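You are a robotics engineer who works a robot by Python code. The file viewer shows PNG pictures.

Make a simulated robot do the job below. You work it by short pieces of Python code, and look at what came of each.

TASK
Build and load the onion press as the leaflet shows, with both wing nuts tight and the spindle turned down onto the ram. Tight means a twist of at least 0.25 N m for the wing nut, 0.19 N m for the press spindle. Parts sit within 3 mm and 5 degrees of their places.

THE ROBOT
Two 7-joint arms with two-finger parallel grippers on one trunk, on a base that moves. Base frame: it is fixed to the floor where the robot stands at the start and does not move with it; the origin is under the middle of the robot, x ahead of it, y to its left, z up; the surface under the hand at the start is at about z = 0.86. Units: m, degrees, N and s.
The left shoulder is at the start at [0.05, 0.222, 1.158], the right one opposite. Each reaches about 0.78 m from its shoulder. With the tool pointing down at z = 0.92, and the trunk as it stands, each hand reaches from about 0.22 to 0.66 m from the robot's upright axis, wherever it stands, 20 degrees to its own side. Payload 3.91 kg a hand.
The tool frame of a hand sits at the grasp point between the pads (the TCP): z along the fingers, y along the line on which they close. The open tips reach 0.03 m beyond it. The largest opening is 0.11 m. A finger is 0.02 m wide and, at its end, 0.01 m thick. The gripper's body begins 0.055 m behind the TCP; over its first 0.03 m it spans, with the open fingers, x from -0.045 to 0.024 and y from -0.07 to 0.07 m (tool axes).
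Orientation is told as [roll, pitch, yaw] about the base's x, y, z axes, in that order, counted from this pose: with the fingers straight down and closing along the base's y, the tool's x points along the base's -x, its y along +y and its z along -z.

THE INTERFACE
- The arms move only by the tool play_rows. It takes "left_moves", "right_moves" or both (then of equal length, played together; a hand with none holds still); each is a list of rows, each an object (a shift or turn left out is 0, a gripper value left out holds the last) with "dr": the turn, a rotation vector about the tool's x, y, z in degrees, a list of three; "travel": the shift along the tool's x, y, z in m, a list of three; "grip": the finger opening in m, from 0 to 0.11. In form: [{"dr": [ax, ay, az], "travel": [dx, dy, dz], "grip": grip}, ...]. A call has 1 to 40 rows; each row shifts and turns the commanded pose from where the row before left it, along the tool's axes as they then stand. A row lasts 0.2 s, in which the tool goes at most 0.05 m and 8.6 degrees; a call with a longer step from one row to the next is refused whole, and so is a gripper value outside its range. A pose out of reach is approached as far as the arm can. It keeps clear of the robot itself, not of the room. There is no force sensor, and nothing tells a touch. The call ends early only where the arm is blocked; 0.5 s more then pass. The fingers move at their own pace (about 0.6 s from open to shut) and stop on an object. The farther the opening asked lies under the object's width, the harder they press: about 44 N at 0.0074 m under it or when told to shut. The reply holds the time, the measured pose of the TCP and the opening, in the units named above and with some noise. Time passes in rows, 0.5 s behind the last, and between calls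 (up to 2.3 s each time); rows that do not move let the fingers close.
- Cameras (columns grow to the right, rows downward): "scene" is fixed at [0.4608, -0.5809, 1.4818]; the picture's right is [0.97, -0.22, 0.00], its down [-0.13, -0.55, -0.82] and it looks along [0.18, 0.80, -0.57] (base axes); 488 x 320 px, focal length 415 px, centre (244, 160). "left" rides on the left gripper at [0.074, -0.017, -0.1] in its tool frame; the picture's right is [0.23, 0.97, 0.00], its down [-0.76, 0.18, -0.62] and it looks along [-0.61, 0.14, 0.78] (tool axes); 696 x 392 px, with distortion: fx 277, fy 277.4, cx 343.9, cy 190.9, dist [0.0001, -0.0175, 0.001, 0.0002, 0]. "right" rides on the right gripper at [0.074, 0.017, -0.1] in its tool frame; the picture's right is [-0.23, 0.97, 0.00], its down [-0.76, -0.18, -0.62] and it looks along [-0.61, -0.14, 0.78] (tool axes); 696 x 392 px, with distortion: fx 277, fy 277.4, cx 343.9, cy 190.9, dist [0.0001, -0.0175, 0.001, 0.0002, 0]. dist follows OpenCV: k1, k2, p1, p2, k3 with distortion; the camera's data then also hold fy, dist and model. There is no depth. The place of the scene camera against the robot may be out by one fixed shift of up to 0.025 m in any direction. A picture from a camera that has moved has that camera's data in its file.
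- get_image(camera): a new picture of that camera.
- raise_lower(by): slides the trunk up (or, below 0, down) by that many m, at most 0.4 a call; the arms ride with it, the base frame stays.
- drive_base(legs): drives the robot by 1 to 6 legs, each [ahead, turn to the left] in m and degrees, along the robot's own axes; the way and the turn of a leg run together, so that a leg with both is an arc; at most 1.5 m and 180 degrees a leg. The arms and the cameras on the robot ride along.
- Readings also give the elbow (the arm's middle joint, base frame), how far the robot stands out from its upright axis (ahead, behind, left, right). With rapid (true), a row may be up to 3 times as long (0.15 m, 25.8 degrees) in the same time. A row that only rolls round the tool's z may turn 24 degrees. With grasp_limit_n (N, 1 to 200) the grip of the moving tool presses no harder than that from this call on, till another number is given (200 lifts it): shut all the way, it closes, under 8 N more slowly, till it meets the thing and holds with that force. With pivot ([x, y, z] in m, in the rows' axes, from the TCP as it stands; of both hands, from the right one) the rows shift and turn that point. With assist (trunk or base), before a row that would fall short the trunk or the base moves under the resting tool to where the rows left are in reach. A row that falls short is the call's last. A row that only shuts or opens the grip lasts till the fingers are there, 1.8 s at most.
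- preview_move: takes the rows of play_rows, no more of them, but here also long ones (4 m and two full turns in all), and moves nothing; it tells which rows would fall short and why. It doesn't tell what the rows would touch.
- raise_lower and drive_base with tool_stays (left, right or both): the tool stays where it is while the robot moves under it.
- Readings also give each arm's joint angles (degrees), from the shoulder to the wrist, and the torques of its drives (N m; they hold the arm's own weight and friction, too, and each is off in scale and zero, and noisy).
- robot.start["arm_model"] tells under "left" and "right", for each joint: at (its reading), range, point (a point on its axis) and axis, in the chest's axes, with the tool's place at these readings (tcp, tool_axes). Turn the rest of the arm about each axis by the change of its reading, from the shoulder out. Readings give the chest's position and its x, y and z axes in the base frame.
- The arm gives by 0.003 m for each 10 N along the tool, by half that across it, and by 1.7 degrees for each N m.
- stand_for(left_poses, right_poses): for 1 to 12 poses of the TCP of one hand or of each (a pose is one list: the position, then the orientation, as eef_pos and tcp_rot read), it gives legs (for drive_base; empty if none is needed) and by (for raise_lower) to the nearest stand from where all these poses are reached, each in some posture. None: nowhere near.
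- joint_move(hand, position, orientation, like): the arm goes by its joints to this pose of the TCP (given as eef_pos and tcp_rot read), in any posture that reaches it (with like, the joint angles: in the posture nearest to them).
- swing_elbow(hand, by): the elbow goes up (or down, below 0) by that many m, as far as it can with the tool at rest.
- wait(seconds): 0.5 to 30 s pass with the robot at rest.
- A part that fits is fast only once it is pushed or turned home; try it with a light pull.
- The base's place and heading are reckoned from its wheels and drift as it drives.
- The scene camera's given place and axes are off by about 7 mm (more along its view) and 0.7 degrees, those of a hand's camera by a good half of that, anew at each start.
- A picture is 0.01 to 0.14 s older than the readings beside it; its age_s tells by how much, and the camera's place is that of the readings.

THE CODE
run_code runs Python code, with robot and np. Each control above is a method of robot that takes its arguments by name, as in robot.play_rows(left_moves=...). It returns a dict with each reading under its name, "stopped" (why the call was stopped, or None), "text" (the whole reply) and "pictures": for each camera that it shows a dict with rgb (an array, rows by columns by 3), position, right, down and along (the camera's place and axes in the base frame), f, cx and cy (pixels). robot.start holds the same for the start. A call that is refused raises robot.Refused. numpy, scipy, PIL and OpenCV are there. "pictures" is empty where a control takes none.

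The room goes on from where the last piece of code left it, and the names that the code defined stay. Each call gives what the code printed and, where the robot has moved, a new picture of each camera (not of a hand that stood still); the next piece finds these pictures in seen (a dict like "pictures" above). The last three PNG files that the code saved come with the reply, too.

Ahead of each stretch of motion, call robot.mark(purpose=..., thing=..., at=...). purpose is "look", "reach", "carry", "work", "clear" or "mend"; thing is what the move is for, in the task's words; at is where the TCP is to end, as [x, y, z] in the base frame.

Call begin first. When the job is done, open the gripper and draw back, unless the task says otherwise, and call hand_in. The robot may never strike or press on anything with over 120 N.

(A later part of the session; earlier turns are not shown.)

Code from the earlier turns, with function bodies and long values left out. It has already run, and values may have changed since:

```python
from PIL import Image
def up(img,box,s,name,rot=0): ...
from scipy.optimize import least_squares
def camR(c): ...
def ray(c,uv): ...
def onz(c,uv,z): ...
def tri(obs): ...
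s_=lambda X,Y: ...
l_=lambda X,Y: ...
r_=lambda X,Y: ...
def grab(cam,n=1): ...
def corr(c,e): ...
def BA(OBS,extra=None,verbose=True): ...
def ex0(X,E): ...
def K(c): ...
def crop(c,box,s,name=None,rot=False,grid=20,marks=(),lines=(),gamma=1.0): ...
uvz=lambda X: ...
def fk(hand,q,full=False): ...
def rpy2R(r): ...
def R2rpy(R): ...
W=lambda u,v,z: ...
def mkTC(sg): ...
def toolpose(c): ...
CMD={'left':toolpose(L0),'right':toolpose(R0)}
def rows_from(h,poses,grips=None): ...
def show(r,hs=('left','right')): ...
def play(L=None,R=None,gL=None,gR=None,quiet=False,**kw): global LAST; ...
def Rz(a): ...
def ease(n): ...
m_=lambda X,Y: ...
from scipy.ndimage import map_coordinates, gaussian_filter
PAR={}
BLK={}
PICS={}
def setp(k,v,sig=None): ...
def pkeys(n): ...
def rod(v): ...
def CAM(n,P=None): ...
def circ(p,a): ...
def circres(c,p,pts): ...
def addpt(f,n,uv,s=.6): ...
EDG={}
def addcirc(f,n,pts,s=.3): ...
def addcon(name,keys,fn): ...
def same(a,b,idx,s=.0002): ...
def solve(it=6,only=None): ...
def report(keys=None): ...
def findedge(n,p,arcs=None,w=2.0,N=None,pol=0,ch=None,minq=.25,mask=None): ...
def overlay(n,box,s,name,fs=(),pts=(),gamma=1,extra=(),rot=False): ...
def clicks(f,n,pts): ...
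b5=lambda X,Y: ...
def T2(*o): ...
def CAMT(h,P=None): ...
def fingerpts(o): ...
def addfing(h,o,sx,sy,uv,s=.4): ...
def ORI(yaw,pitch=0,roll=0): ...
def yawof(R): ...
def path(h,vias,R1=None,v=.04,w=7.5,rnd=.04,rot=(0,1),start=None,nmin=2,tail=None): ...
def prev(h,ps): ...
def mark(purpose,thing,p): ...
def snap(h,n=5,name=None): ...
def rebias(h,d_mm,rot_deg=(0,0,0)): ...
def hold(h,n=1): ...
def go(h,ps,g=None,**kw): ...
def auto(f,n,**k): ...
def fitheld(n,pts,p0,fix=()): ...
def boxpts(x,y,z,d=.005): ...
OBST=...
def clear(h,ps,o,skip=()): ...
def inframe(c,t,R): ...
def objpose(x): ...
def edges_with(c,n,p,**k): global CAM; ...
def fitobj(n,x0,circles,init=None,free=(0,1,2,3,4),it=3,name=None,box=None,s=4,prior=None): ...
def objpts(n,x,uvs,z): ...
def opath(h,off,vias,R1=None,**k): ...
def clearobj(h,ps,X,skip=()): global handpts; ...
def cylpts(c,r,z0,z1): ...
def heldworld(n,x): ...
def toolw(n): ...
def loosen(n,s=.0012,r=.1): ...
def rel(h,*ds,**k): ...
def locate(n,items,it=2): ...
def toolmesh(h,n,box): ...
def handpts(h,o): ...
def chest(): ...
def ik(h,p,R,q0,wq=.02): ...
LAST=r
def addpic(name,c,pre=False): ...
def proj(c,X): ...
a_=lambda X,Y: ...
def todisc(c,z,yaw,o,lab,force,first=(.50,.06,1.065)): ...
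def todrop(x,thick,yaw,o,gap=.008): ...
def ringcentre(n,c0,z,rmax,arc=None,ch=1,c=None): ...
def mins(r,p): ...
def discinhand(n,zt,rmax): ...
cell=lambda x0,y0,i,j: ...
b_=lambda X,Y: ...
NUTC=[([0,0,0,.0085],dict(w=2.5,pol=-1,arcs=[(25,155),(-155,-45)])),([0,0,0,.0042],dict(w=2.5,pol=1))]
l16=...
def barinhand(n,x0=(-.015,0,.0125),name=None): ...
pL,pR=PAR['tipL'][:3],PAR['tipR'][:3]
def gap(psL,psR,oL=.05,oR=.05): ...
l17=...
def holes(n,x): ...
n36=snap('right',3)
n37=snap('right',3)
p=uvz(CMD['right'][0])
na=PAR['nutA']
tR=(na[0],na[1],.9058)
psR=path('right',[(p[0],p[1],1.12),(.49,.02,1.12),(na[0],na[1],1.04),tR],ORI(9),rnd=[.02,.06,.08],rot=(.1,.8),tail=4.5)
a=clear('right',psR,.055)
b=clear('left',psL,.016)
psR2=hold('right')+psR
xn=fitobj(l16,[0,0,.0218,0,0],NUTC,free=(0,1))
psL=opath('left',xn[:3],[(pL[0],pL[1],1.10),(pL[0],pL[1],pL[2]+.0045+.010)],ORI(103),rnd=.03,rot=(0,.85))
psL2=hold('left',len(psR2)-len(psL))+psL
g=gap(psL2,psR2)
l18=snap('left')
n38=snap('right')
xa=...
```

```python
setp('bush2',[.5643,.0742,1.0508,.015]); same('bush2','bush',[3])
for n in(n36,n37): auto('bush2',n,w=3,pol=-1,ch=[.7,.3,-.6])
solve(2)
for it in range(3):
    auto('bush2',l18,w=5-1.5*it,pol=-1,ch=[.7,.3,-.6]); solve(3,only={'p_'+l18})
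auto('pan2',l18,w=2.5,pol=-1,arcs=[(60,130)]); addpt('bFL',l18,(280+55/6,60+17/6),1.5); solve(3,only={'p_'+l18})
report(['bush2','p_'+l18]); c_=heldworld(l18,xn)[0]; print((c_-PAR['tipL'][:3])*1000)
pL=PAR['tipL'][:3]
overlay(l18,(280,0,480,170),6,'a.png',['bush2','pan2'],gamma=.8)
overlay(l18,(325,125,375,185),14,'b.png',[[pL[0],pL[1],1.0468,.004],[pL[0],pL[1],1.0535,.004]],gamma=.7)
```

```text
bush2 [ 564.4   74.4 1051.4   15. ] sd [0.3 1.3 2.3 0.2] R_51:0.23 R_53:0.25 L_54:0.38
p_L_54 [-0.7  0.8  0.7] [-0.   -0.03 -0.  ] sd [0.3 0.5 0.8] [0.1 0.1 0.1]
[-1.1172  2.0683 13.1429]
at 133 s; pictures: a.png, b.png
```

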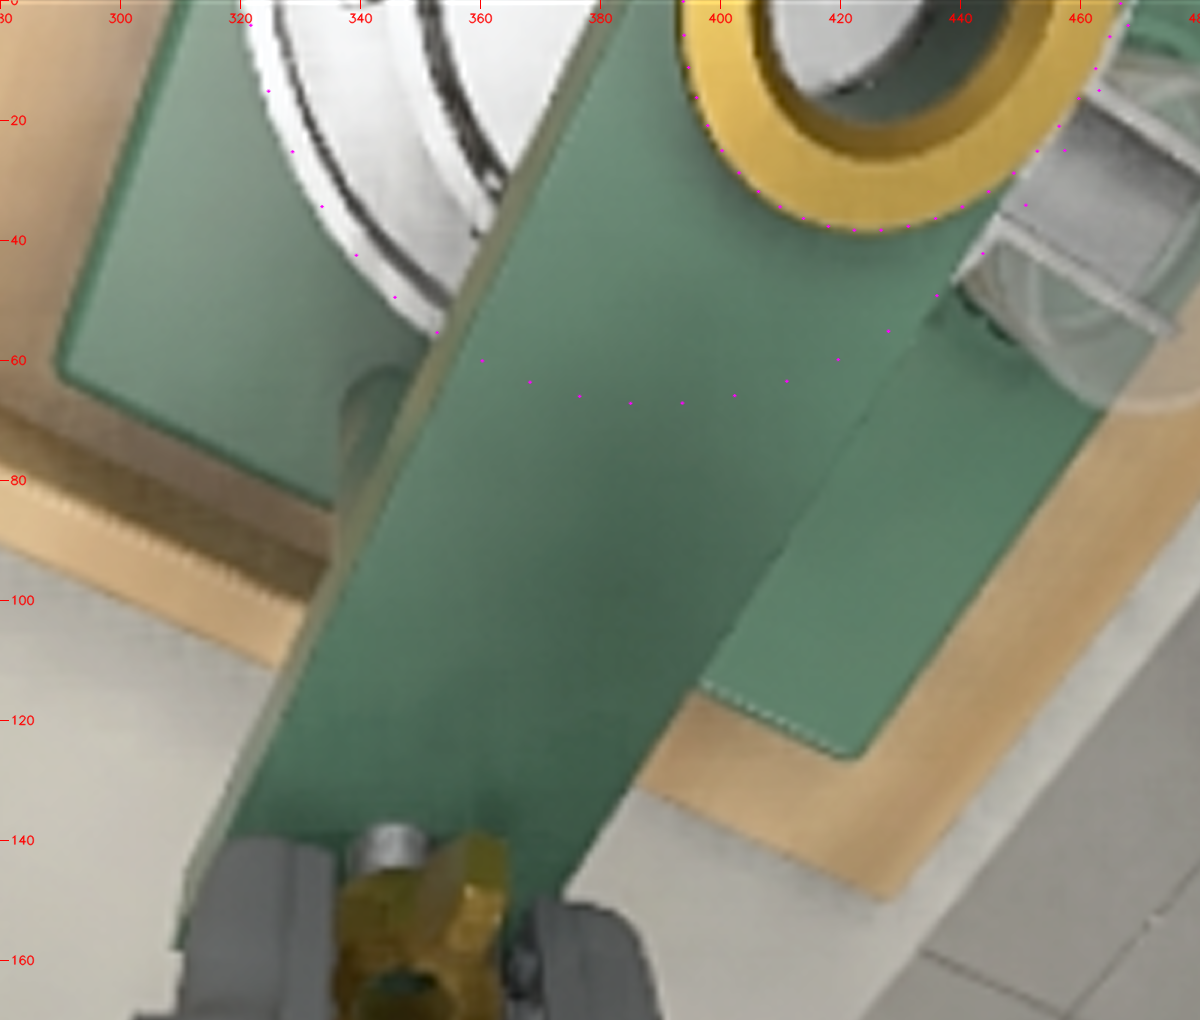

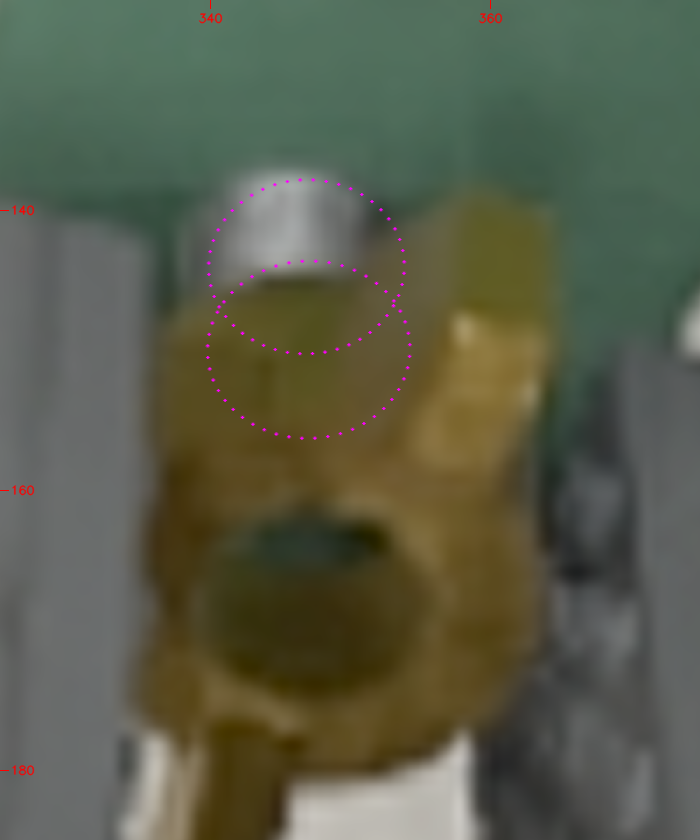

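```python
def lineedge(n,A,B,w=2.5,N=25,ch=None,sgn=0,c=None):
    c=c or CAM(n); img=PICS[n].setdefault('_f',gaussian_filter(PICS[n]['rgb'].astype(np.float32),(.5,.5,0)))
    t=np.linspace(0,1,N)[:,None]; q=proj(c,A+(B-A)*t); T_=proj(c,A+(B-A)*(t+1e-3))-q; T_/=np.linalg.norm(T_,axis=1)[:,None]; s=np.arange(-w-.5,w+.51,.125); out=[]
    for qi,ti in zip(q,T_):
        if not(3<qi[0]<692 and 3<qi[1]<388): continue
        ni=np.array([ti[1],-ti[0]]); pr=0
        for k in(-1,0,1):
            xy=qi+k*ti+s[:,None]*ni; pr=pr+np.stack([map_coordinates(img[...,j],[xy[:,1],xy[:,0]],order=1) for j in range(3)],1)/3
        g=pr[8:]-pr[:-8]; m=np.linalg.norm(g,axis=1) if ch is None else (np.abs(g@ch) if not sgn else sgn*(g@ch)); m=gaussian_filter(m,2,mode='nearest'); i=np.argmax(m)
        if 0<i<len(m)-1 and m[i]>3: out.append(qi+s[4:-4][i]*ni)
    return np.array(out)
def lineres(c,A,B,pts):
    nrm=np.cross(A-c['position'],B-c['position']); nrm/=np.linalg.norm(nrm); d=ray(c,pts); return (d@nrm)*c['f']/(d@c['along'])
def addline(key,n,fkeys,fn,pts,s=.3):
    EDG[(key,n)]=pts; s=s*np.sqrt(max(len(pts)/5,1)); BLK[(key,n)]=(pkeys(n)+fkeys,lambda P:lineres(CAM(n,P),*fn(P),pts)/s,s)
setp('barg',[.016,-.004,np.radians(.2)],[.0005,.0005,np.radians(.4)])   # half width, top below the bush's top, heading
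def baredge(sg,v0,v1):
    def fn(P):
        b=P['bush2']; g=P['barg']; R=rod([0,0,g[2]]); return b[:3]+R@[sg*g[0],v0,g[1]],b[:3]+R@[sg*g[0],v1,g[1]]
    return fn
GCH=np.array([-.8,.6,0])
def baredges(n,spans,w=2.5):
    for i,(sg,v0,v1) in enumerate(spans):
        fn=baredge(sg,v0,v1); e=lineedge(n,*fn(PAR),w=w,ch=GCH)
        if len(e)>4: addline('bare%d'%i,n,['bush2','barg'],fn,e)
setp('hoL',[.5643,.1524,1.0468,.00495]); addcon('hoL',['hoL','bush2','barg'],lambda P:(P['hoL'][:3]-P['bush2'][:3]-rod([0,0,P['barg'][2]])@[0,.078,P['barg'][1]])/.0001)
for it in range(2):
    baredges(l18,[(1,.025,.08),(-1,.055,.085)]); 
    for n in(n36,n37): baredges(n,[(1,.03,.075),(-1,.03,.075)]); auto('hoL',n,w=2,pol=1,ch=[-.2,.9,.3],arcs=[(-90,130)])
    solve(3)
report(['bush2','barg','hoL','tipL','p_'+l18,'p_'+n37]); pL=PAR['tipL'][:3]; print((heldworld(l18,xn)[0]-pL)*1000,toolw(l18)[0])
t=np.linspace(0,1,40)[:,None]; E_=[(lambda A,B:A+(B-A)*t)(*baredge(s,0,.095)(PAR)) for s in(1,-1)]
overlay(l18,(300,60,420,190),8,'a.png',['hoL',[pL[0],pL[1],1.0468,.004]],extra=E_,gamma=.8)
print(np.round(PICS[l18]['rgb'][138:144,334:357].mean(0).T[[0,1,2]]))
```

```text
bush2 [ 564.2   73.7 1050.7   15.1] sd [0.2 0.3 1.6 0. ] R_51:0.24 R_53:0.25 L_54:0.36
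barg [15.9 -4.5  0.9] sd [0.1 0.4 1.8] 
hoL [ 564.1  151.7 1046.2    5.1] sd [0.3 0.3 1.7 0. ] R_51:0.16 R_53:0.18
tipL [ 564.   151.7 1054.9    3. ] sd [0.2 0.2 1.5 0. ] L_19:0.15 R_5:0.13 R_24:0.15 R_25:0.08 L_42:0.16 R_48:0.65 R_51:0.17 R_53:0.19
p_L_54 [-0.2  0.   1. ] [-0.01  0.01 -0.06] sd [0.4 0.5 0.6] [0.1  0.09 0.09]
p_R_53 [-0.4 -0.2  0. ] [-0.02 -0.02  0.03] sd [0.3 0.4 0.4] [0.07 0.07 0.08]
[-1.4757  1.4919 12.3417] [0.5625 0.1532 1.089 ]
[[ 44.  39.  34.  30.  41.  45.  54.  68.  89. 111. 124. 129. 131. 111.  88.  74.  64.  48.  40.  44.  47.  50.  54.]
 [ 59.  56.  52.  49.  57.  58.  63.  74.  93. 114. 128. 132. 135. 115.  92.  78.  68.  53.  47.  52.  56.  58.  61.]
 [ 50.  46.  40.  37.  46.  48.  56.  69.  90. 112. 126. 130. 133. 113.  89.  75.  64.  46.  36.  38.  39.  40.  39.]]
at 133 s; pictures: a.png
```

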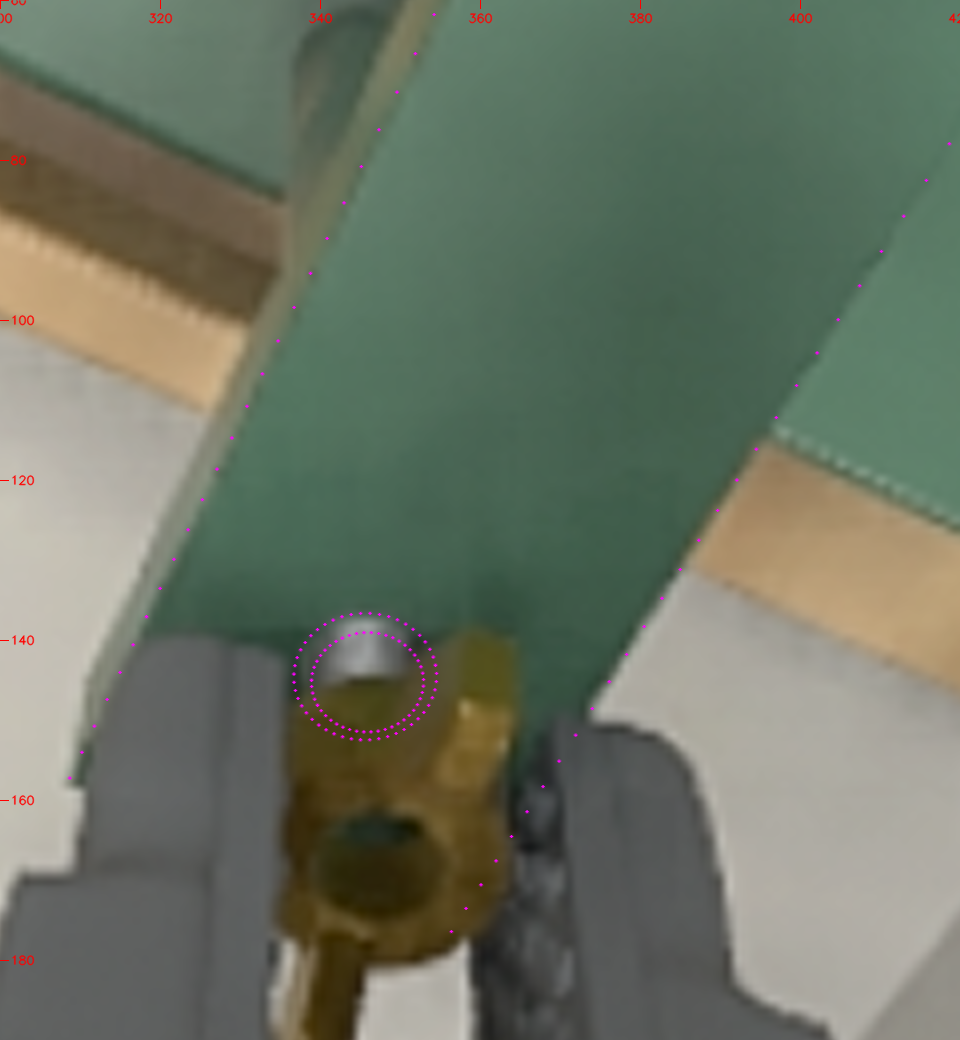

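```python
ps=rel('left',(1.5,-1.3,-1.5),nmin=2)
play(L=ps+[ps[-1]],R=hold('right',3),gR=[None,None,0.0]); l19=snap('left'); n39=snap('right'); loosen(l19,.0012)
def locbar(n,spans,extra=True,it=3):
    for k in range(it):
        if extra: auto('bush2',n,w=4-k,pol=-1,ch=[.7,.3,-.6])
        baredges(n,spans,w=4-k); solve(3,only={'p_'+n})
    report(['p_'+n])
PAR['p_'+l19]=PAR['p_'+l18].copy()
locbar(l19,[(1,.025,.08),(-1,.055,.085)]); auto('pan2',l19,w=2.5,pol=-1,arcs=[(60,130)]); solve(2,only={'p_'+l19})
print((heldworld(l19,xn)[0]-pL)*1000,toolw(l19)[0])
overlay(l19,(300,60,420,190),8,'a.png',['hoL',[pL[0],pL[1],1.0468,.004]],extra=E_,gamma=.8)
xa=fitobj(n39,xa,[([0,0,0,.0085],dict(w=2.5,pol=-1,arcs=[(25,55),(130,155),(-155,-130),(-55,-25)])),([0,0,0,.0042],dict(w=2.5,pol=1))],free=(0,1),name='b.png',box=(290,100,410,220),s=6)
```

```text
t 133.6 stopped None chest [0.1139, 0.0142, 1.166]
  left uvz [0.5644 0.1512 1.089 ] cmd [0.5655 0.1504 1.0896] rot [0.2, 0.2, 118.9] cmd [  0.   0. 119.] open 0.0156 
    q [123.5, 41.5, -113.4, 99.3, 114.4, -86.3, 157.3] tau [10.9, -1.66, 5.56, -2.18, -0.11, -0.15, -0.21]
  right uvz [ 0.4651 -0.1726  0.9066] cmd [ 0.4649 -0.1726  0.9058] rot [0.1, 0.1, 25.0] cmd [ 0.  0. 25.] open 0.0158 
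    q [87.3, 43.0, -101.5, 120.4, -98.5, 79.4, -113.1] tau [8.11, -0.33, 5.71, 0.4, -0.16, -0.03, -0.01]
L_56 tool uvz [ 563.5  150.9 1087.6] rpy [  0.17   0.19 102.83] minus cmd [-1.9  0.5 -2. ] [-0.22  0.12 -0.17]
R_57 tool uvz [ 463.9 -171.   906.8] rpy [0.15 0.07 8.97] minus cmd [-0.9  1.6  1. ] [ 0.13  0.1  -0.03]
p_L_56 [-0.6  0.8  0.5] [-0.01 -0.   -0.  ] sd [0.3 0.3 0.4] [0.1  0.09 0.08]
[-0.3459  0.3415 11.0712] [0.5636 0.152  1.0878]
in hand mm [ 0.36 -0.06 21.8 ] tilt deg [0. 0.] n [2, 20] med 0.12
at 134 s; pictures: scene, right, a.png, b.png
```

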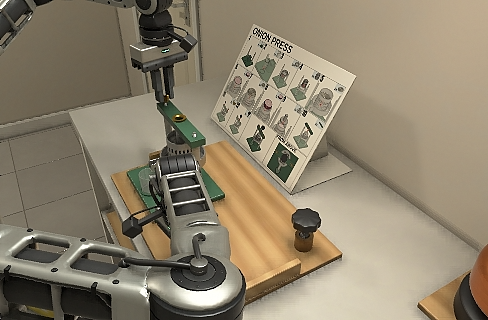

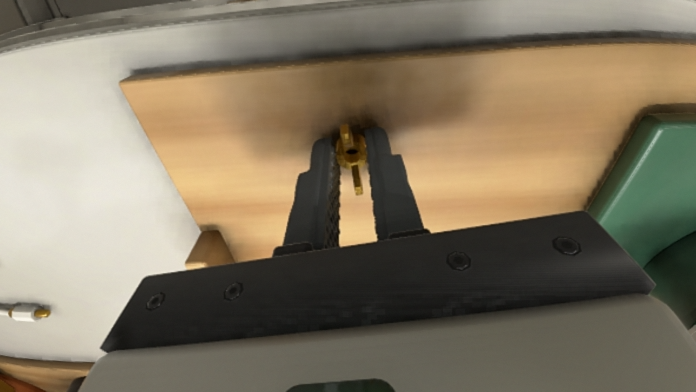

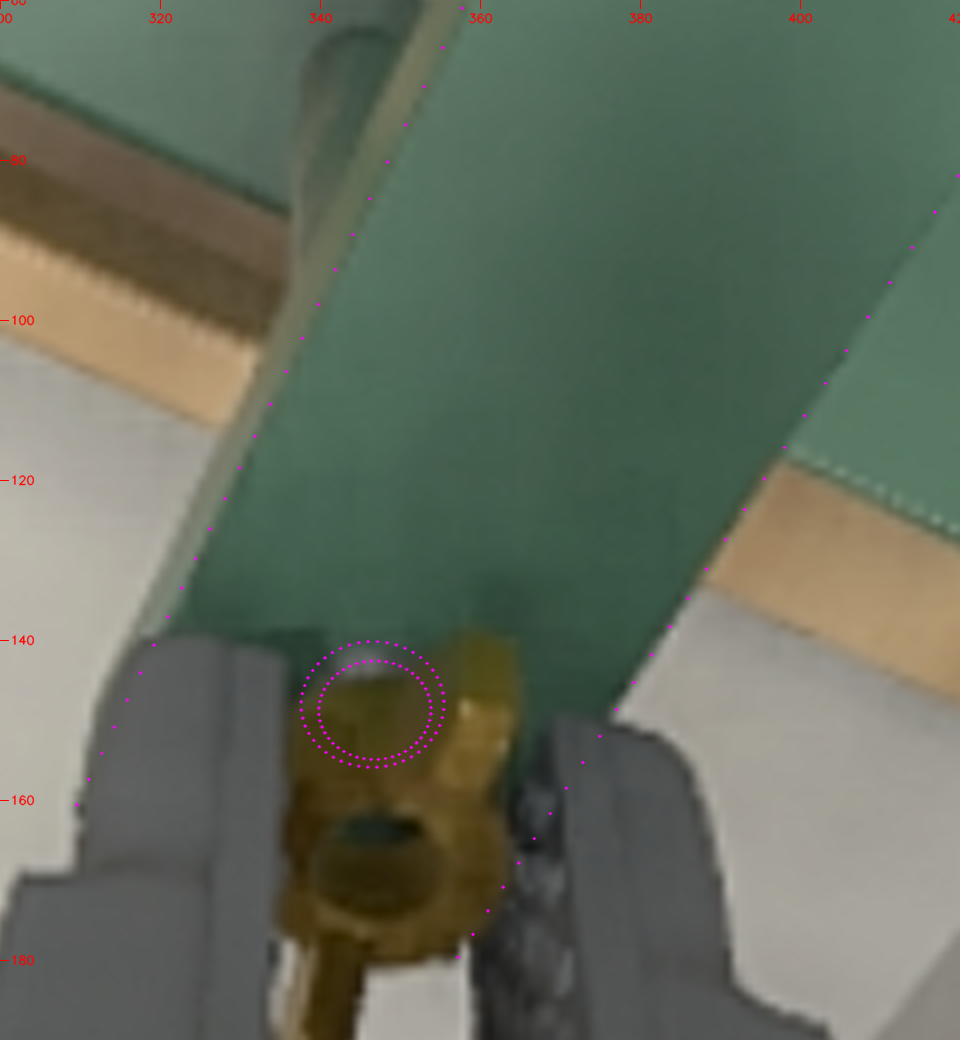

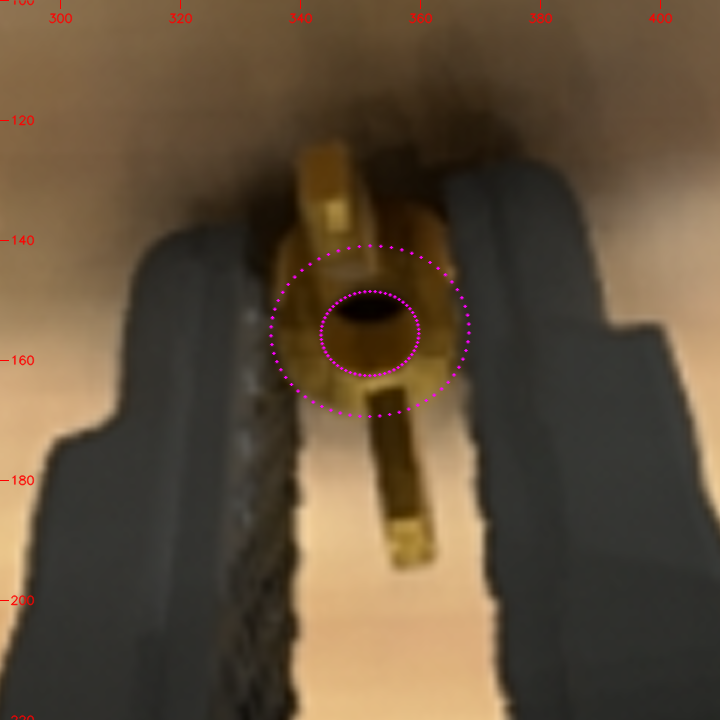

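```python
ps=rel('left',(.4,-.3,-1),(.4,-.3,-4.5),v=.002,rnd=.0005)
mark('work','wing nut',uvz(ps[-1][0]))
go('left',ps); l20=snap('left'); loosen(l20,.0012); PAR['p_'+l20]=PAR['p_'+l19].copy()
locbar(l20,[(1,.025,.08),(-1,.055,.085)]); auto('pan2',l20,w=2.5,pol=-1,arcs=[(60,130)]); solve(2,only={'p_'+l20})
print((heldworld(l20,xn)[0]-pL)*1000,toolw(l20)[0])
Image.fromarray(np.hstack([crop(PICS[n],(315,130,385,215),9,None,grid=10,gamma=.7) for n in(l19,l20)])).save('a.png')
```

```text
t 134.6 stopped None chest [0.1135, 0.0141, 1.166]
  left uvz [0.5655 0.1509 1.0856] cmd [0.5659 0.1501 1.0851] rot [0.3, 0.1, 118.8] cmd [  0.   0. 119.] open 0.0156 
    q [123.1, 41.4, -113.5, 99.3, 114.2, -86.0, 157.4] tau [9.92, -2.24, 5.4, -2.65, -0.38, 0.4, -0.24]
L_58 tool uvz [ 564.3  150.7 1085.8] rpy [  0.21   0.17 102.73] minus cmd [-1.5  0.6  0.7] [-0.21  0.16 -0.27]
p_L_58 [-0.   0.1  1.3] [-0.01  0.02 -0.02] sd [0.2 0.3 0.3] [0.09 0.09 0.08]
[-0.0782 -0.2273  8.2274] [0.5639 0.1515 1.0849]
at 135 s; pictures: scene, left, a.png
```

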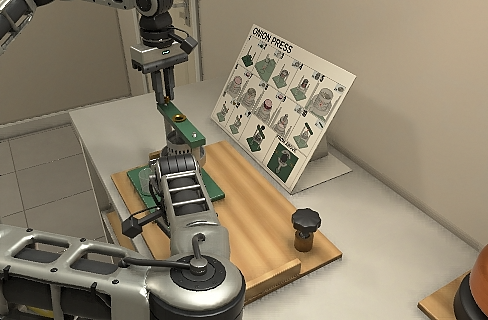

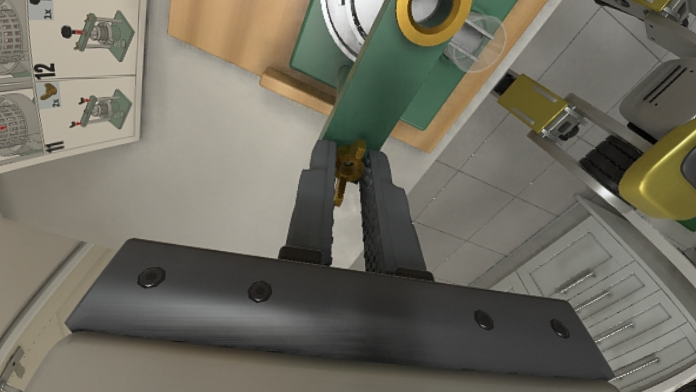

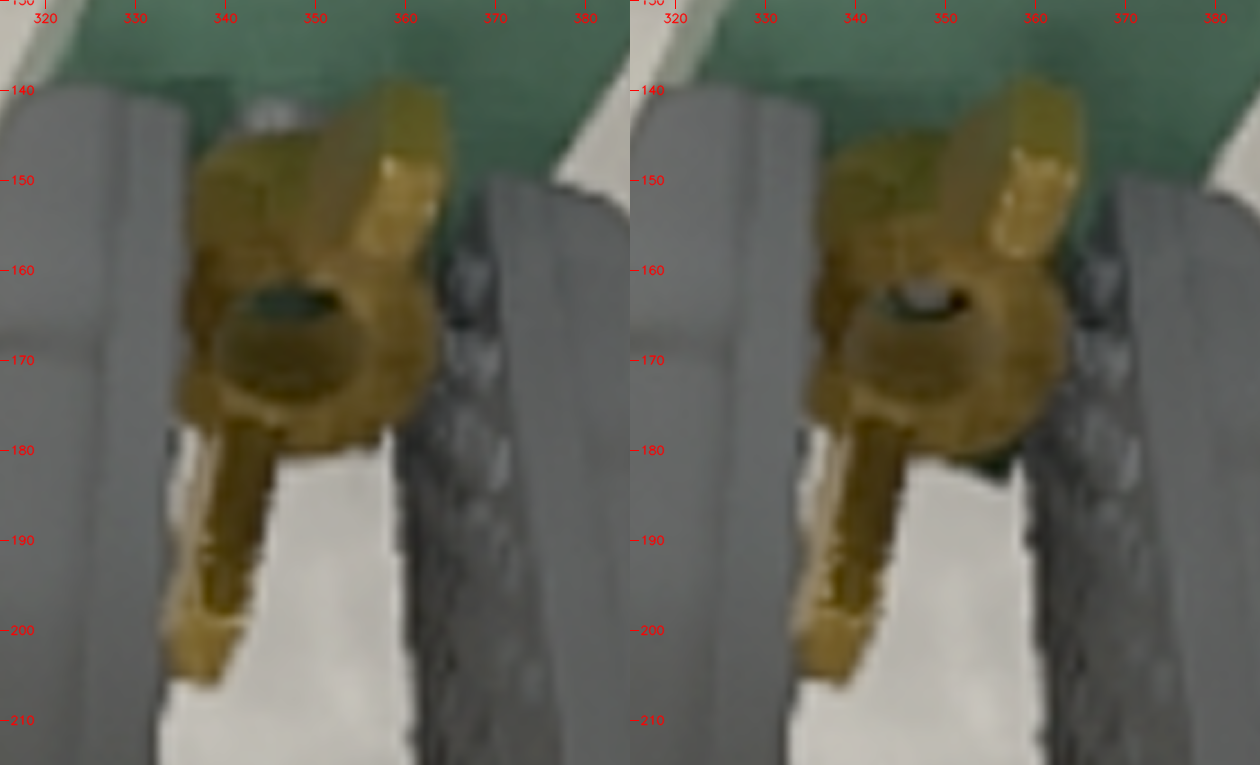

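```python
def turnposes(h,deg,dz_mm=0,w=23,off=(0,0),ease_=True):
    """clockwise from above by deg, about the vertical through the tool point off"""
    p,R=CMD[h]; n=max(1,int(np.ceil(abs(deg)/w))); 
    if ease_ and n>2:
        n=int(np.ceil(abs(deg)/w+.9)); sp=np.ones(n); sp[0]=sp[-1]=.55
    else: sp=np.ones(n)
    s=np.cumsum(sp)/sp.sum(); o=np.r_[off,0]
    out=[]
    for x in s:
        R2=R@Rz(deg*x); out.append((p+R@o-R2@o+R[:,2]*dz_mm/1000*x,R2))
    return out
def brief(h):
    r=LAST; yaw_m=yawof(rpy2R(r[h+'_tcp_rot'])); e=(yaw_m-yawof(CMD[h][1])+180)%360-180
    print('t',r['time_s'],'z %.1f cmd %.1f'%(r[h+'_eef_pos'][2]*1000,CMD[h][0][2]*1000),'uv',np.round((uvz(np.array(r[h+'_eef_pos']))-uvz(CMD[h][0]))[:2]*1000,1),'yaw %.1f lag %.1f'%(yaw_m,e),'j7',r[h+'_joint angles'][6],'tau',r[h+'_joint torques'],'open',r[h+'_opening'],r['stopped'])
ps=turnposes('left',150,.4)
try: go('left',ps,quiet=True)
except robot.Refused as e:
    print('refused',e); go('left',turnposes('left',150,0),quiet=True)
brief('left'); l21=snap('left',3)
crop(PICS[l21],(315,130,385,215),9,'a.png',grid=10,gamma=.7);
```

```text
t 136.6 z 1086.0 cmd 1084.7 uv [-3.8  2.5] yaw -46.7 lag 0.3 j7 11.1 tau [10.08, -2.51, 6.41, -1.78, -0.15, 0.97, -0.23] open 0.0156 None
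L_59 tool uvz [ 564.9  151.5 1085.4] rpy [  0.12   0.29 -46.73] minus cmd [-0.9  1.4  0.6] [0.29 0.11 0.27]
at 137 s; pictures: scene, left, a.png
```

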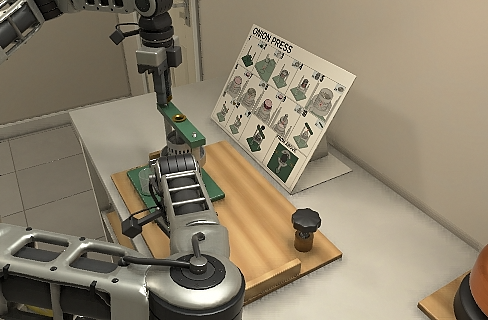

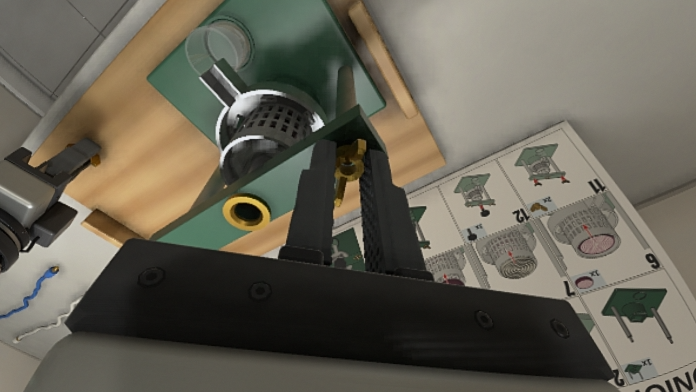

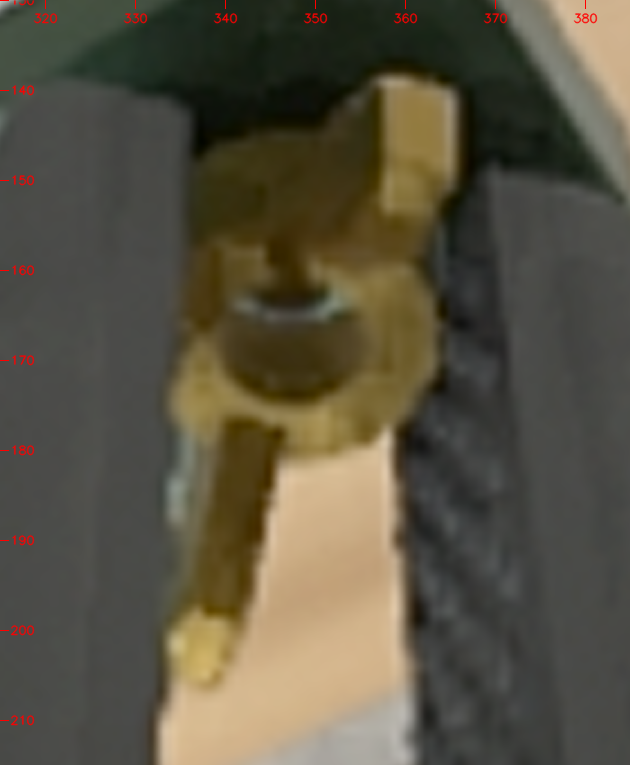

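```python
def shifted(ps,d):
    n=len(ps); return [(p+W(*(np.array(d)/1000))*min(1,(i+1)/3),R) for i,(p,R) in enumerate(ps)]
ps=shifted(turnposes('left',163,.6),(-.5,.7,0))
go('left',ps,quiet=True); brief('left'); l22=snap('left',3); loosen(l22,.0012)
locbar(l22,[(1,.025,.08),(-1,.025,.07)],extra=False)
overlay(l22,(200,0,560,240),3,'a.png',['bush2','pan2','hoL'],extra=E_,gamma=.8)
```

```text
t 138.5 z 1084.8 cmd 1084.1 uv [ 0.4 -0.3] yaw 150.1 lag 0.1 j7 -150.7 tau [9.88, -1.48, 5.72, -0.45, 0.31, 0.11, -0.27] open 0.0156 None
L_60 tool uvz [ 564.2  151.2 1085.5] rpy [ -0.26   0.07 149.9 ] minus cmd [-1.2  0.4  1.4] [ 0.19 -0.19 -0.1 ]
p_L_60 [-0.8 -0.8 -3.1] [-0.01  0.01 -0.03] sd [1.2 0.4 0.6] [0.1 0.1 0.1]
at 139 s; pictures: scene, left, a.png
```

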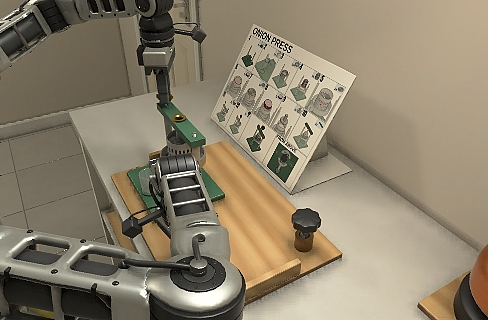

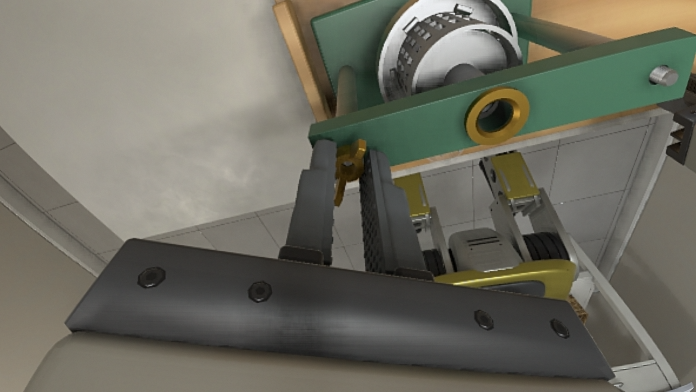

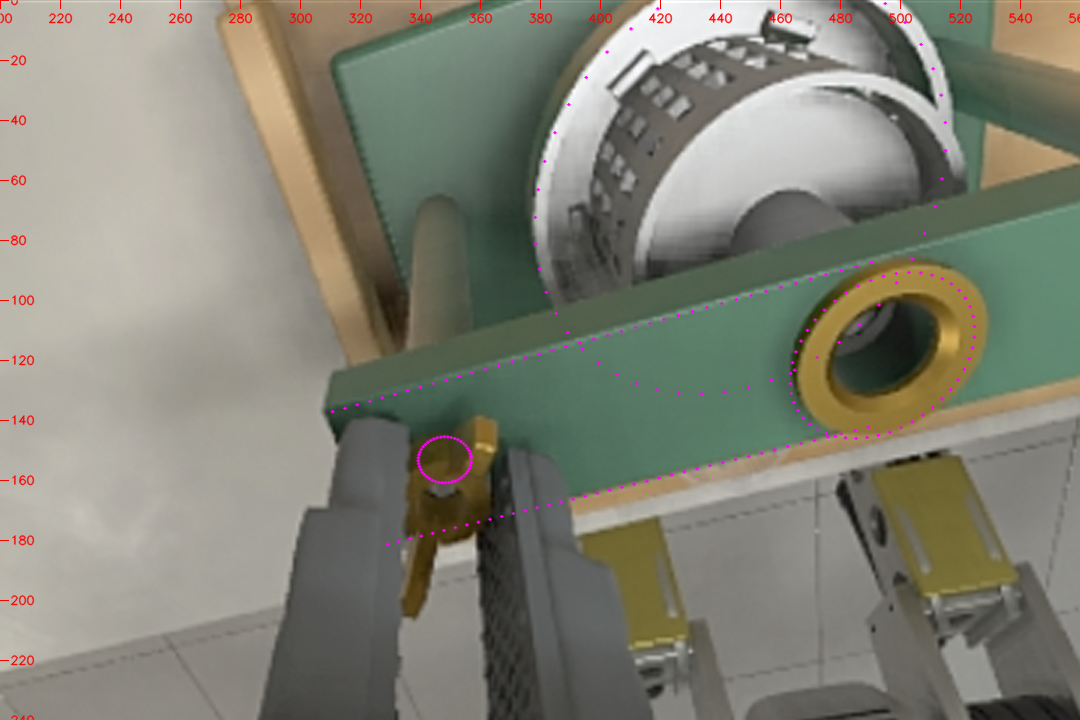

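```python
def dropobs(n):
    for k in [k for k in BLK if k[1]==n]: BLK.pop(k); EDG.pop(k,None)
    PAR['p_'+n][:]=0
def locpress(n,items,ws=(4,2.5,1.5)):
    dropobs(n); loosen(n,.0012)
    for w in ws:
        for f,k in items: auto(f,n,w=w,**k)
        solve(3,only={'p_'+n})
    report(['p_'+n]); print({k[0]:round(float(np.median(np.abs(b[1](PAR)*b[2]))),2) for k,b in BLK.items() if k[1]==n})
BU=('bush2',dict(pol=-1,ch=[.7,.3,-.6]))
locpress(l22,[BU,('tipR',dict(pol=-1)),('pan2',dict(pol=-1,arcs=[(-70,10)])),('b2',dict(pol=-1,arcs=[(-50,30)]))])
print((heldworld(l22,xn)[0]-pL)*1000)
locpress(l21,[BU,('b2',dict(pol=-1,arcs=[(-80,-10)])),('pan2',dict(pol=-1,arcs=[(-40,40)]))]); baredges(l21,[(-1,.02,.06),(1,-.03,.03)]); solve(2,only={'p_'+l21})
print((heldworld(l21,xn)[0]-pL)*1000)
overlay(l22,(300,0,696,200),3,'a.png',['bush2','pan2','hoL','tipR','b2'],extra=E_,gamma=.8)
Image.fromarray(np.hstack([crop(PICS[n],(325,135,375,210),10,None,grid=10,gamma=.6) for n in(l20,l21,l22)])).save('b.png')
```

```text
p_L_60 [-0.5 -1.   1. ] [-0.07  0.17 -0.09] sd [0.2 0.2 0.2] [0.08 0.07 0.06]
{'bush2': 0.24, 'tipR': 0.33, 'pan2': 0.12, 'b2': 0.2}
[ 0.3111 -0.1899  7.4587]
p_L_59 [-0.3 -1.4  0.6] [-0.04 -0.02 -0.  ] sd [0.3 0.3 0.3] [0.09 0.09 0.09]
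{'bush2': 0.13, 'pan2': 0.12}
[-0.4815 -0.0081  7.4051]
at 139 s; pictures: a.png, b.png
```

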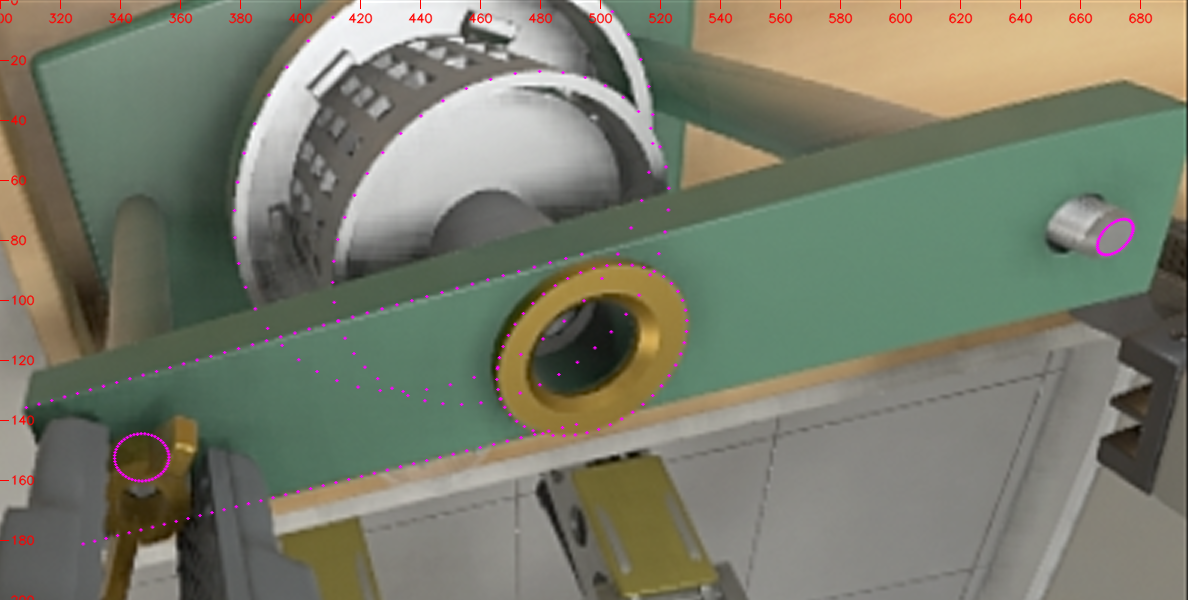

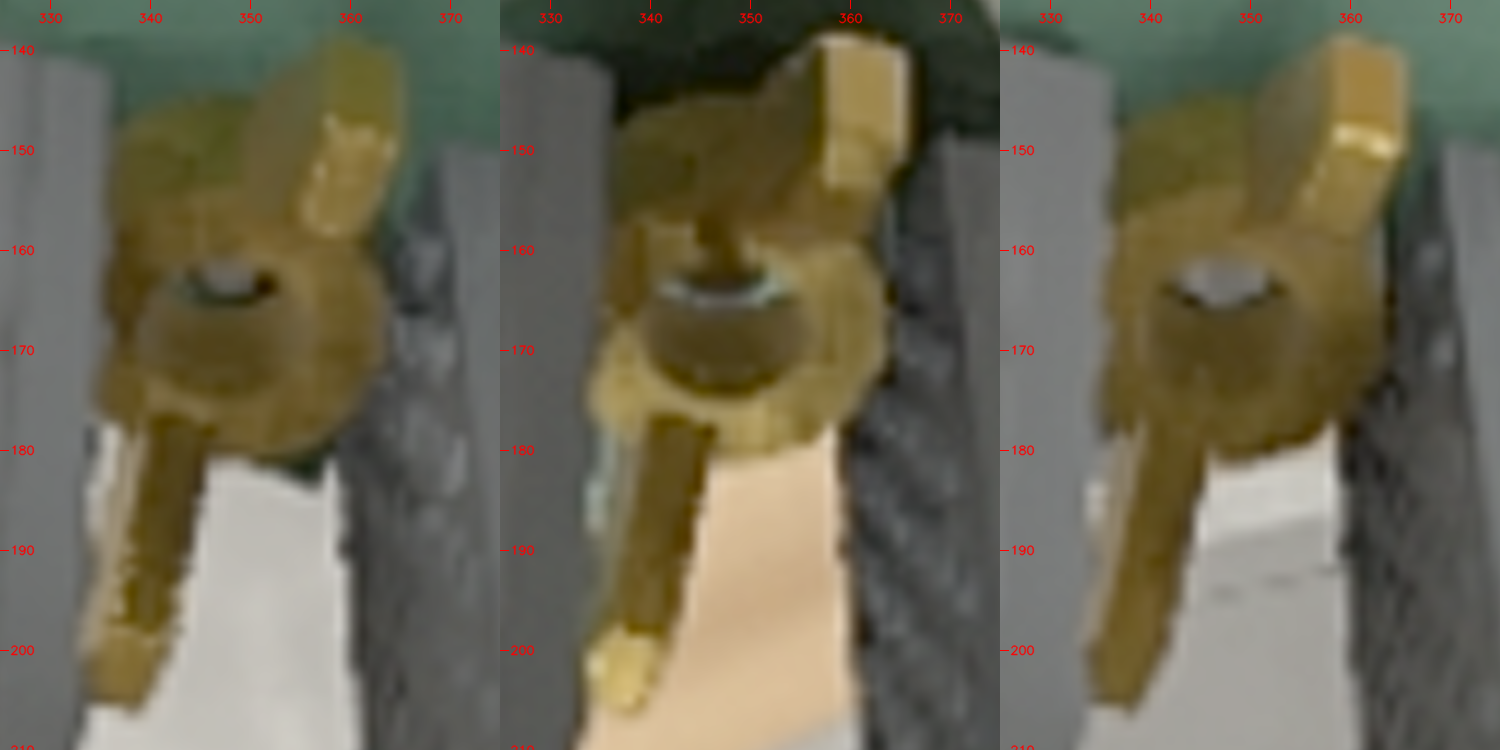

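```python
go('left',rel('left',(0,0,3.2),nmin=1),quiet=True); brief('left'); l23=snap('left',3)
locpress(l23,[BU,('tipR',dict(pol=-1)),('pan2',dict(pol=-1,arcs=[(-70,10)])),('b2',dict(pol=-1,arcs=[(-50,30)]))])
print((heldworld(l23,xn)[0]-pL)*1000)
Image.fromarray(np.hstack([crop(PICS[n],(325,135,375,210),10,None,grid=10,gamma=.6) for n in(l22,l23)])).save('b.png')
```

```text
t 139.1 z 1084.8 cmd 1087.3 uv [ 0.5 -0.4] yaw 150.1 lag 0.1 j7 -150.7 tau [12.77, -0.66, 7.26, -1.65, -0.11, -0.25, -0.31] open 0.0156 None
L_61 tool uvz [ 564.3  151.3 1085.6] rpy [ -0.2   -0.01 149.87] minus cmd [-1.   0.4 -1.8] [ 0.18 -0.09 -0.13]
p_L_61 [-0.4 -1.   1.1] [-0.08  0.15 -0.09] sd [0.2 0.2 0.2] [0.08 0.07 0.06]
{'bush2': 0.25, 'tipR': 0.26, 'pan2': 0.12, 'b2': 0.25}
[ 0.3131 -0.1673  7.504 ]
at 139 s; pictures: scene, b.png
```

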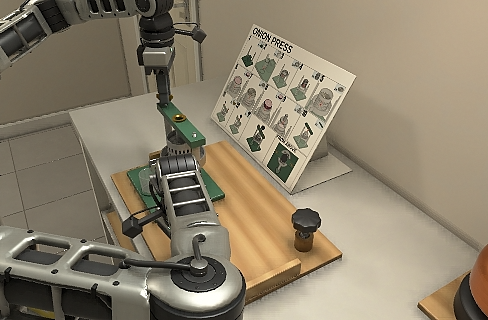

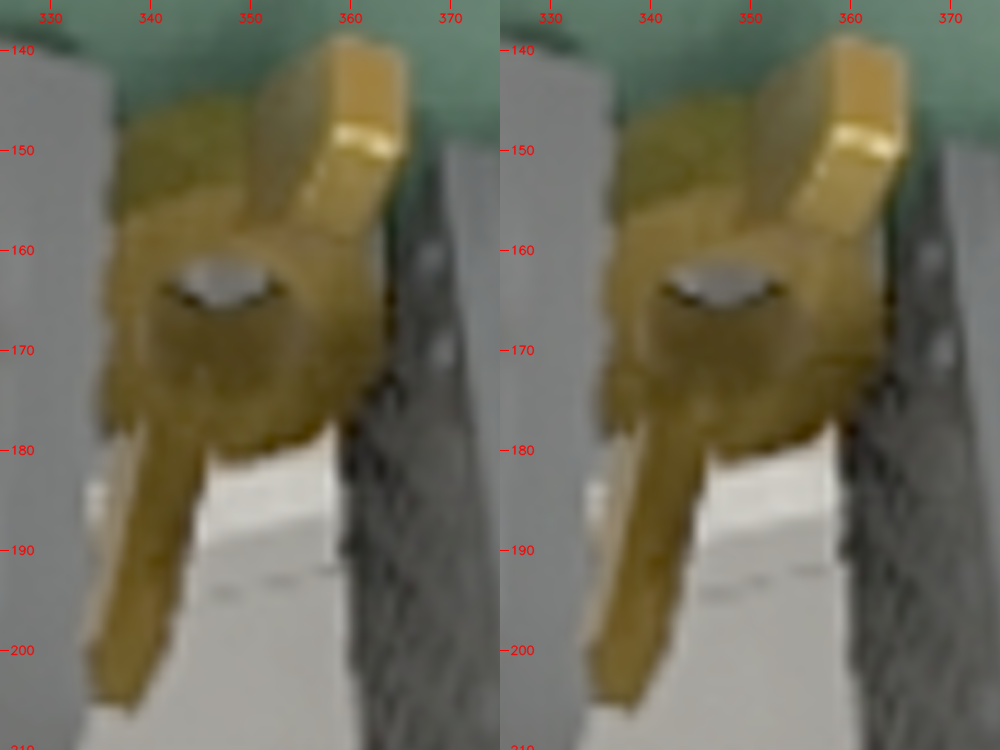

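```python
PITCH=1.25
def cycle(h,back,fwd,opn=.048,pre=(0,0,0),pitch=None,force=22):
    pitch=PITCH if pitch is None else pitch
    sv=CMD[h]; ps=[CMD[h]]; g=[opn]
    b=shifted(turnposes(h,-back,0),pre); ps+=b+[b[-1]]*2; g+=[None]*(len(b)+1)+[0.0]
    CMD[h]=b[-1]; f=turnposes(h,fwd,pitch*fwd/360) if fwd else []; CMD[h]=sv
    ps+=f; g+=[None]*len(f)
    r=go(h,ps,g,quiet=True,grasp_limit_n=force); brief(h); return r
def nutpose(n,axis,z0,name=None):
    """height of the nut's top on the known axis, from the hole's and hub's edges"""
    c=CAM(n); z=z0
    for w in(3,2,1.5):
        e1=edges_with(c,n,np.r_[axis[:2],z,.0042],w=w,arcs=[(90,270)])
        s=least_squares(lambda y:circres(c,np.r_[axis[:2],y[0],.0042],e1),[z],x_scale=.001,loss='soft_l1',f_scale=.3); z=s.x[0]
    return z
LPL=[BU,('tipR',dict(pol=-1)),('pan2',dict(pol=-1,arcs=[(-70,10)])),('b2',dict(pol=-1,arcs=[(-50,30)]))]
def nutview(ns,name='a.png',box=(322,130,378,212)):
    Image.fromarray(np.hstack([crop(PICS[n],box,8,None,grid=10,gamma=.6) for n in ns])).save(name)
mark('work','wing nut',uvz(CMD['left'][0])-[0,0,.008])
cycle('left',194,200,pre=(-.2,.2,-1.9)); TL=313+200
l24=snap('left',3); locpress(l24,LPL); print('tool',toolw(l24)[0],'nut top',nutpose(l24,pL,1.0616),'before',nutpose(l23,pL,1.0623)); nutview([l23,l24])
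```

```text
t 146.0 z 1085.0 cmd 1084.7 uv [-1.2  0.5] yaw 144.0 lag 0.0 j7 -156.5 tau [10.95, -2.0, 6.41, -0.64, 0.14, 0.02, -0.25] open 0.0152 None
L_62 tool uvz [ 563.7  151.5 1084.4] rpy [  0.04   0.06 143.92] minus cmd [-1.5  0.4 -0.3] [-0.06 -0.02 -0.08]
p_L_62 [-1.2 -0.3  1. ] [-0.14  0.26 -0.2 ] sd [0.2 0.2 0.2] [0.09 0.07 0.06]
{'bush2': 0.19, 'tipR': 0.27, 'b2': 0.14}
tool [0.5634 0.1522 1.0837] nut top 1.0608835276649813 before 1.0617965270585255
at 146 s; pictures: scene, left, a.png
```

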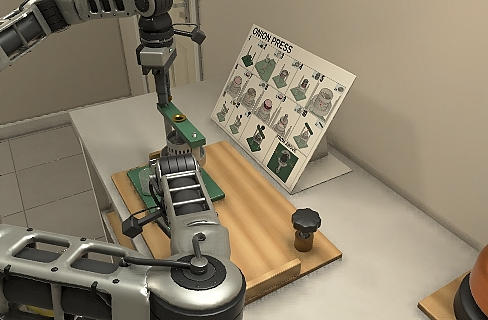

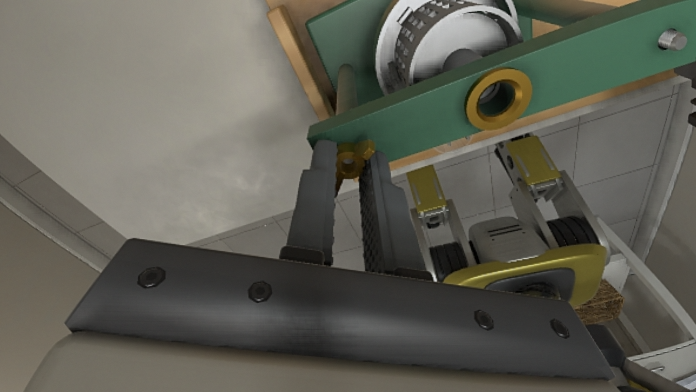

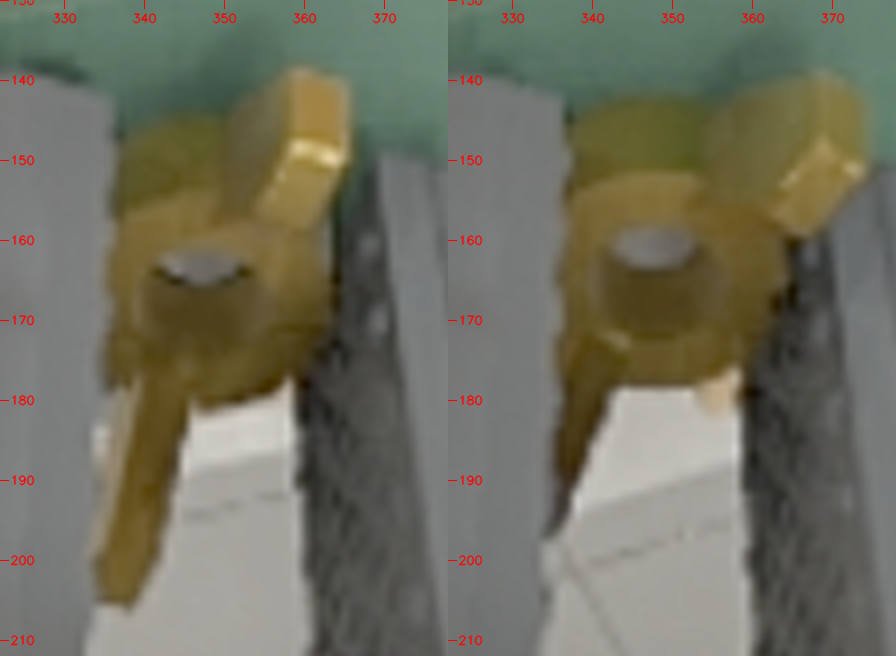

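```python
cycle('left',320,320,pre=(.3,-.3,-.3)); TL+=320
l25=snap('left',3); locpress(l25,LPL); print('tool',toolw(l25)[0],'nut top',nutpose(l25,pL,1.0598))
if abs(LAST['left_joint torques'][6]+.23)<.12 and not LAST['stopped']:
    cycle('left',220,220); TL+=220
    l26=snap('left',3); locpress(l26,LPL); print('tool',toolw(l26)[0],'nut top',nutpose(l26,pL,1.059)); nutview([l24,l25,l26])
```

```text
t 155.0 z 1083.8 cmd 1083.3 uv [0.6 1. ] yaw 144.1 lag 0.1 j7 -156.5 tau [11.31, -1.96, 5.8, -0.58, 0.42, -0.08, -0.29] open 0.0152 None
L_63 tool uvz [ 564.2  151.1 1083. ] rpy [ -0.05   0.05 143.96] minus cmd [-1.3  0.4 -0.3] [ 0.01 -0.07 -0.04]
p_L_63 [-0.8 -0.4  0.6] [-0.08  0.17 -0.08] sd [0.2 0.2 0.2] [0.08 0.07 0.06]
{'bush2': 0.13, 'tipR': 0.3, 'b2': 0.12}
tool [0.5641 0.1516 1.0825] nut top 1.05997054379151
t 162.7 z 1081.6 cmd 1082.6 uv [-0.8  0.2] yaw 143.8 lag -0.2 j7 -156.8 tau [11.11, -1.9, 6.71, -0.94, 0.07, 0.66, -0.24] open 0.0152 None
L_64 tool uvz [ 563.8  151.5 1081.8] rpy [ -0.16  -0.18 143.69] minus cmd [-1.7  0.8 -0.8] [ 0.23  0.05 -0.31]
p_L_64 [-2.4 -0.3 -1.1] [-0.02  0.13  0.7 ] sd [0.2 0.2 0.3] [0.09 0.07 0.06]
{'bush2': 0.82, 'tipR': 0.51, 'b2': 0.22}
tool [0.5654 0.1531 1.0826] nut top 1.0579788810813011
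at 163 s; pictures: scene, left, a.png
```

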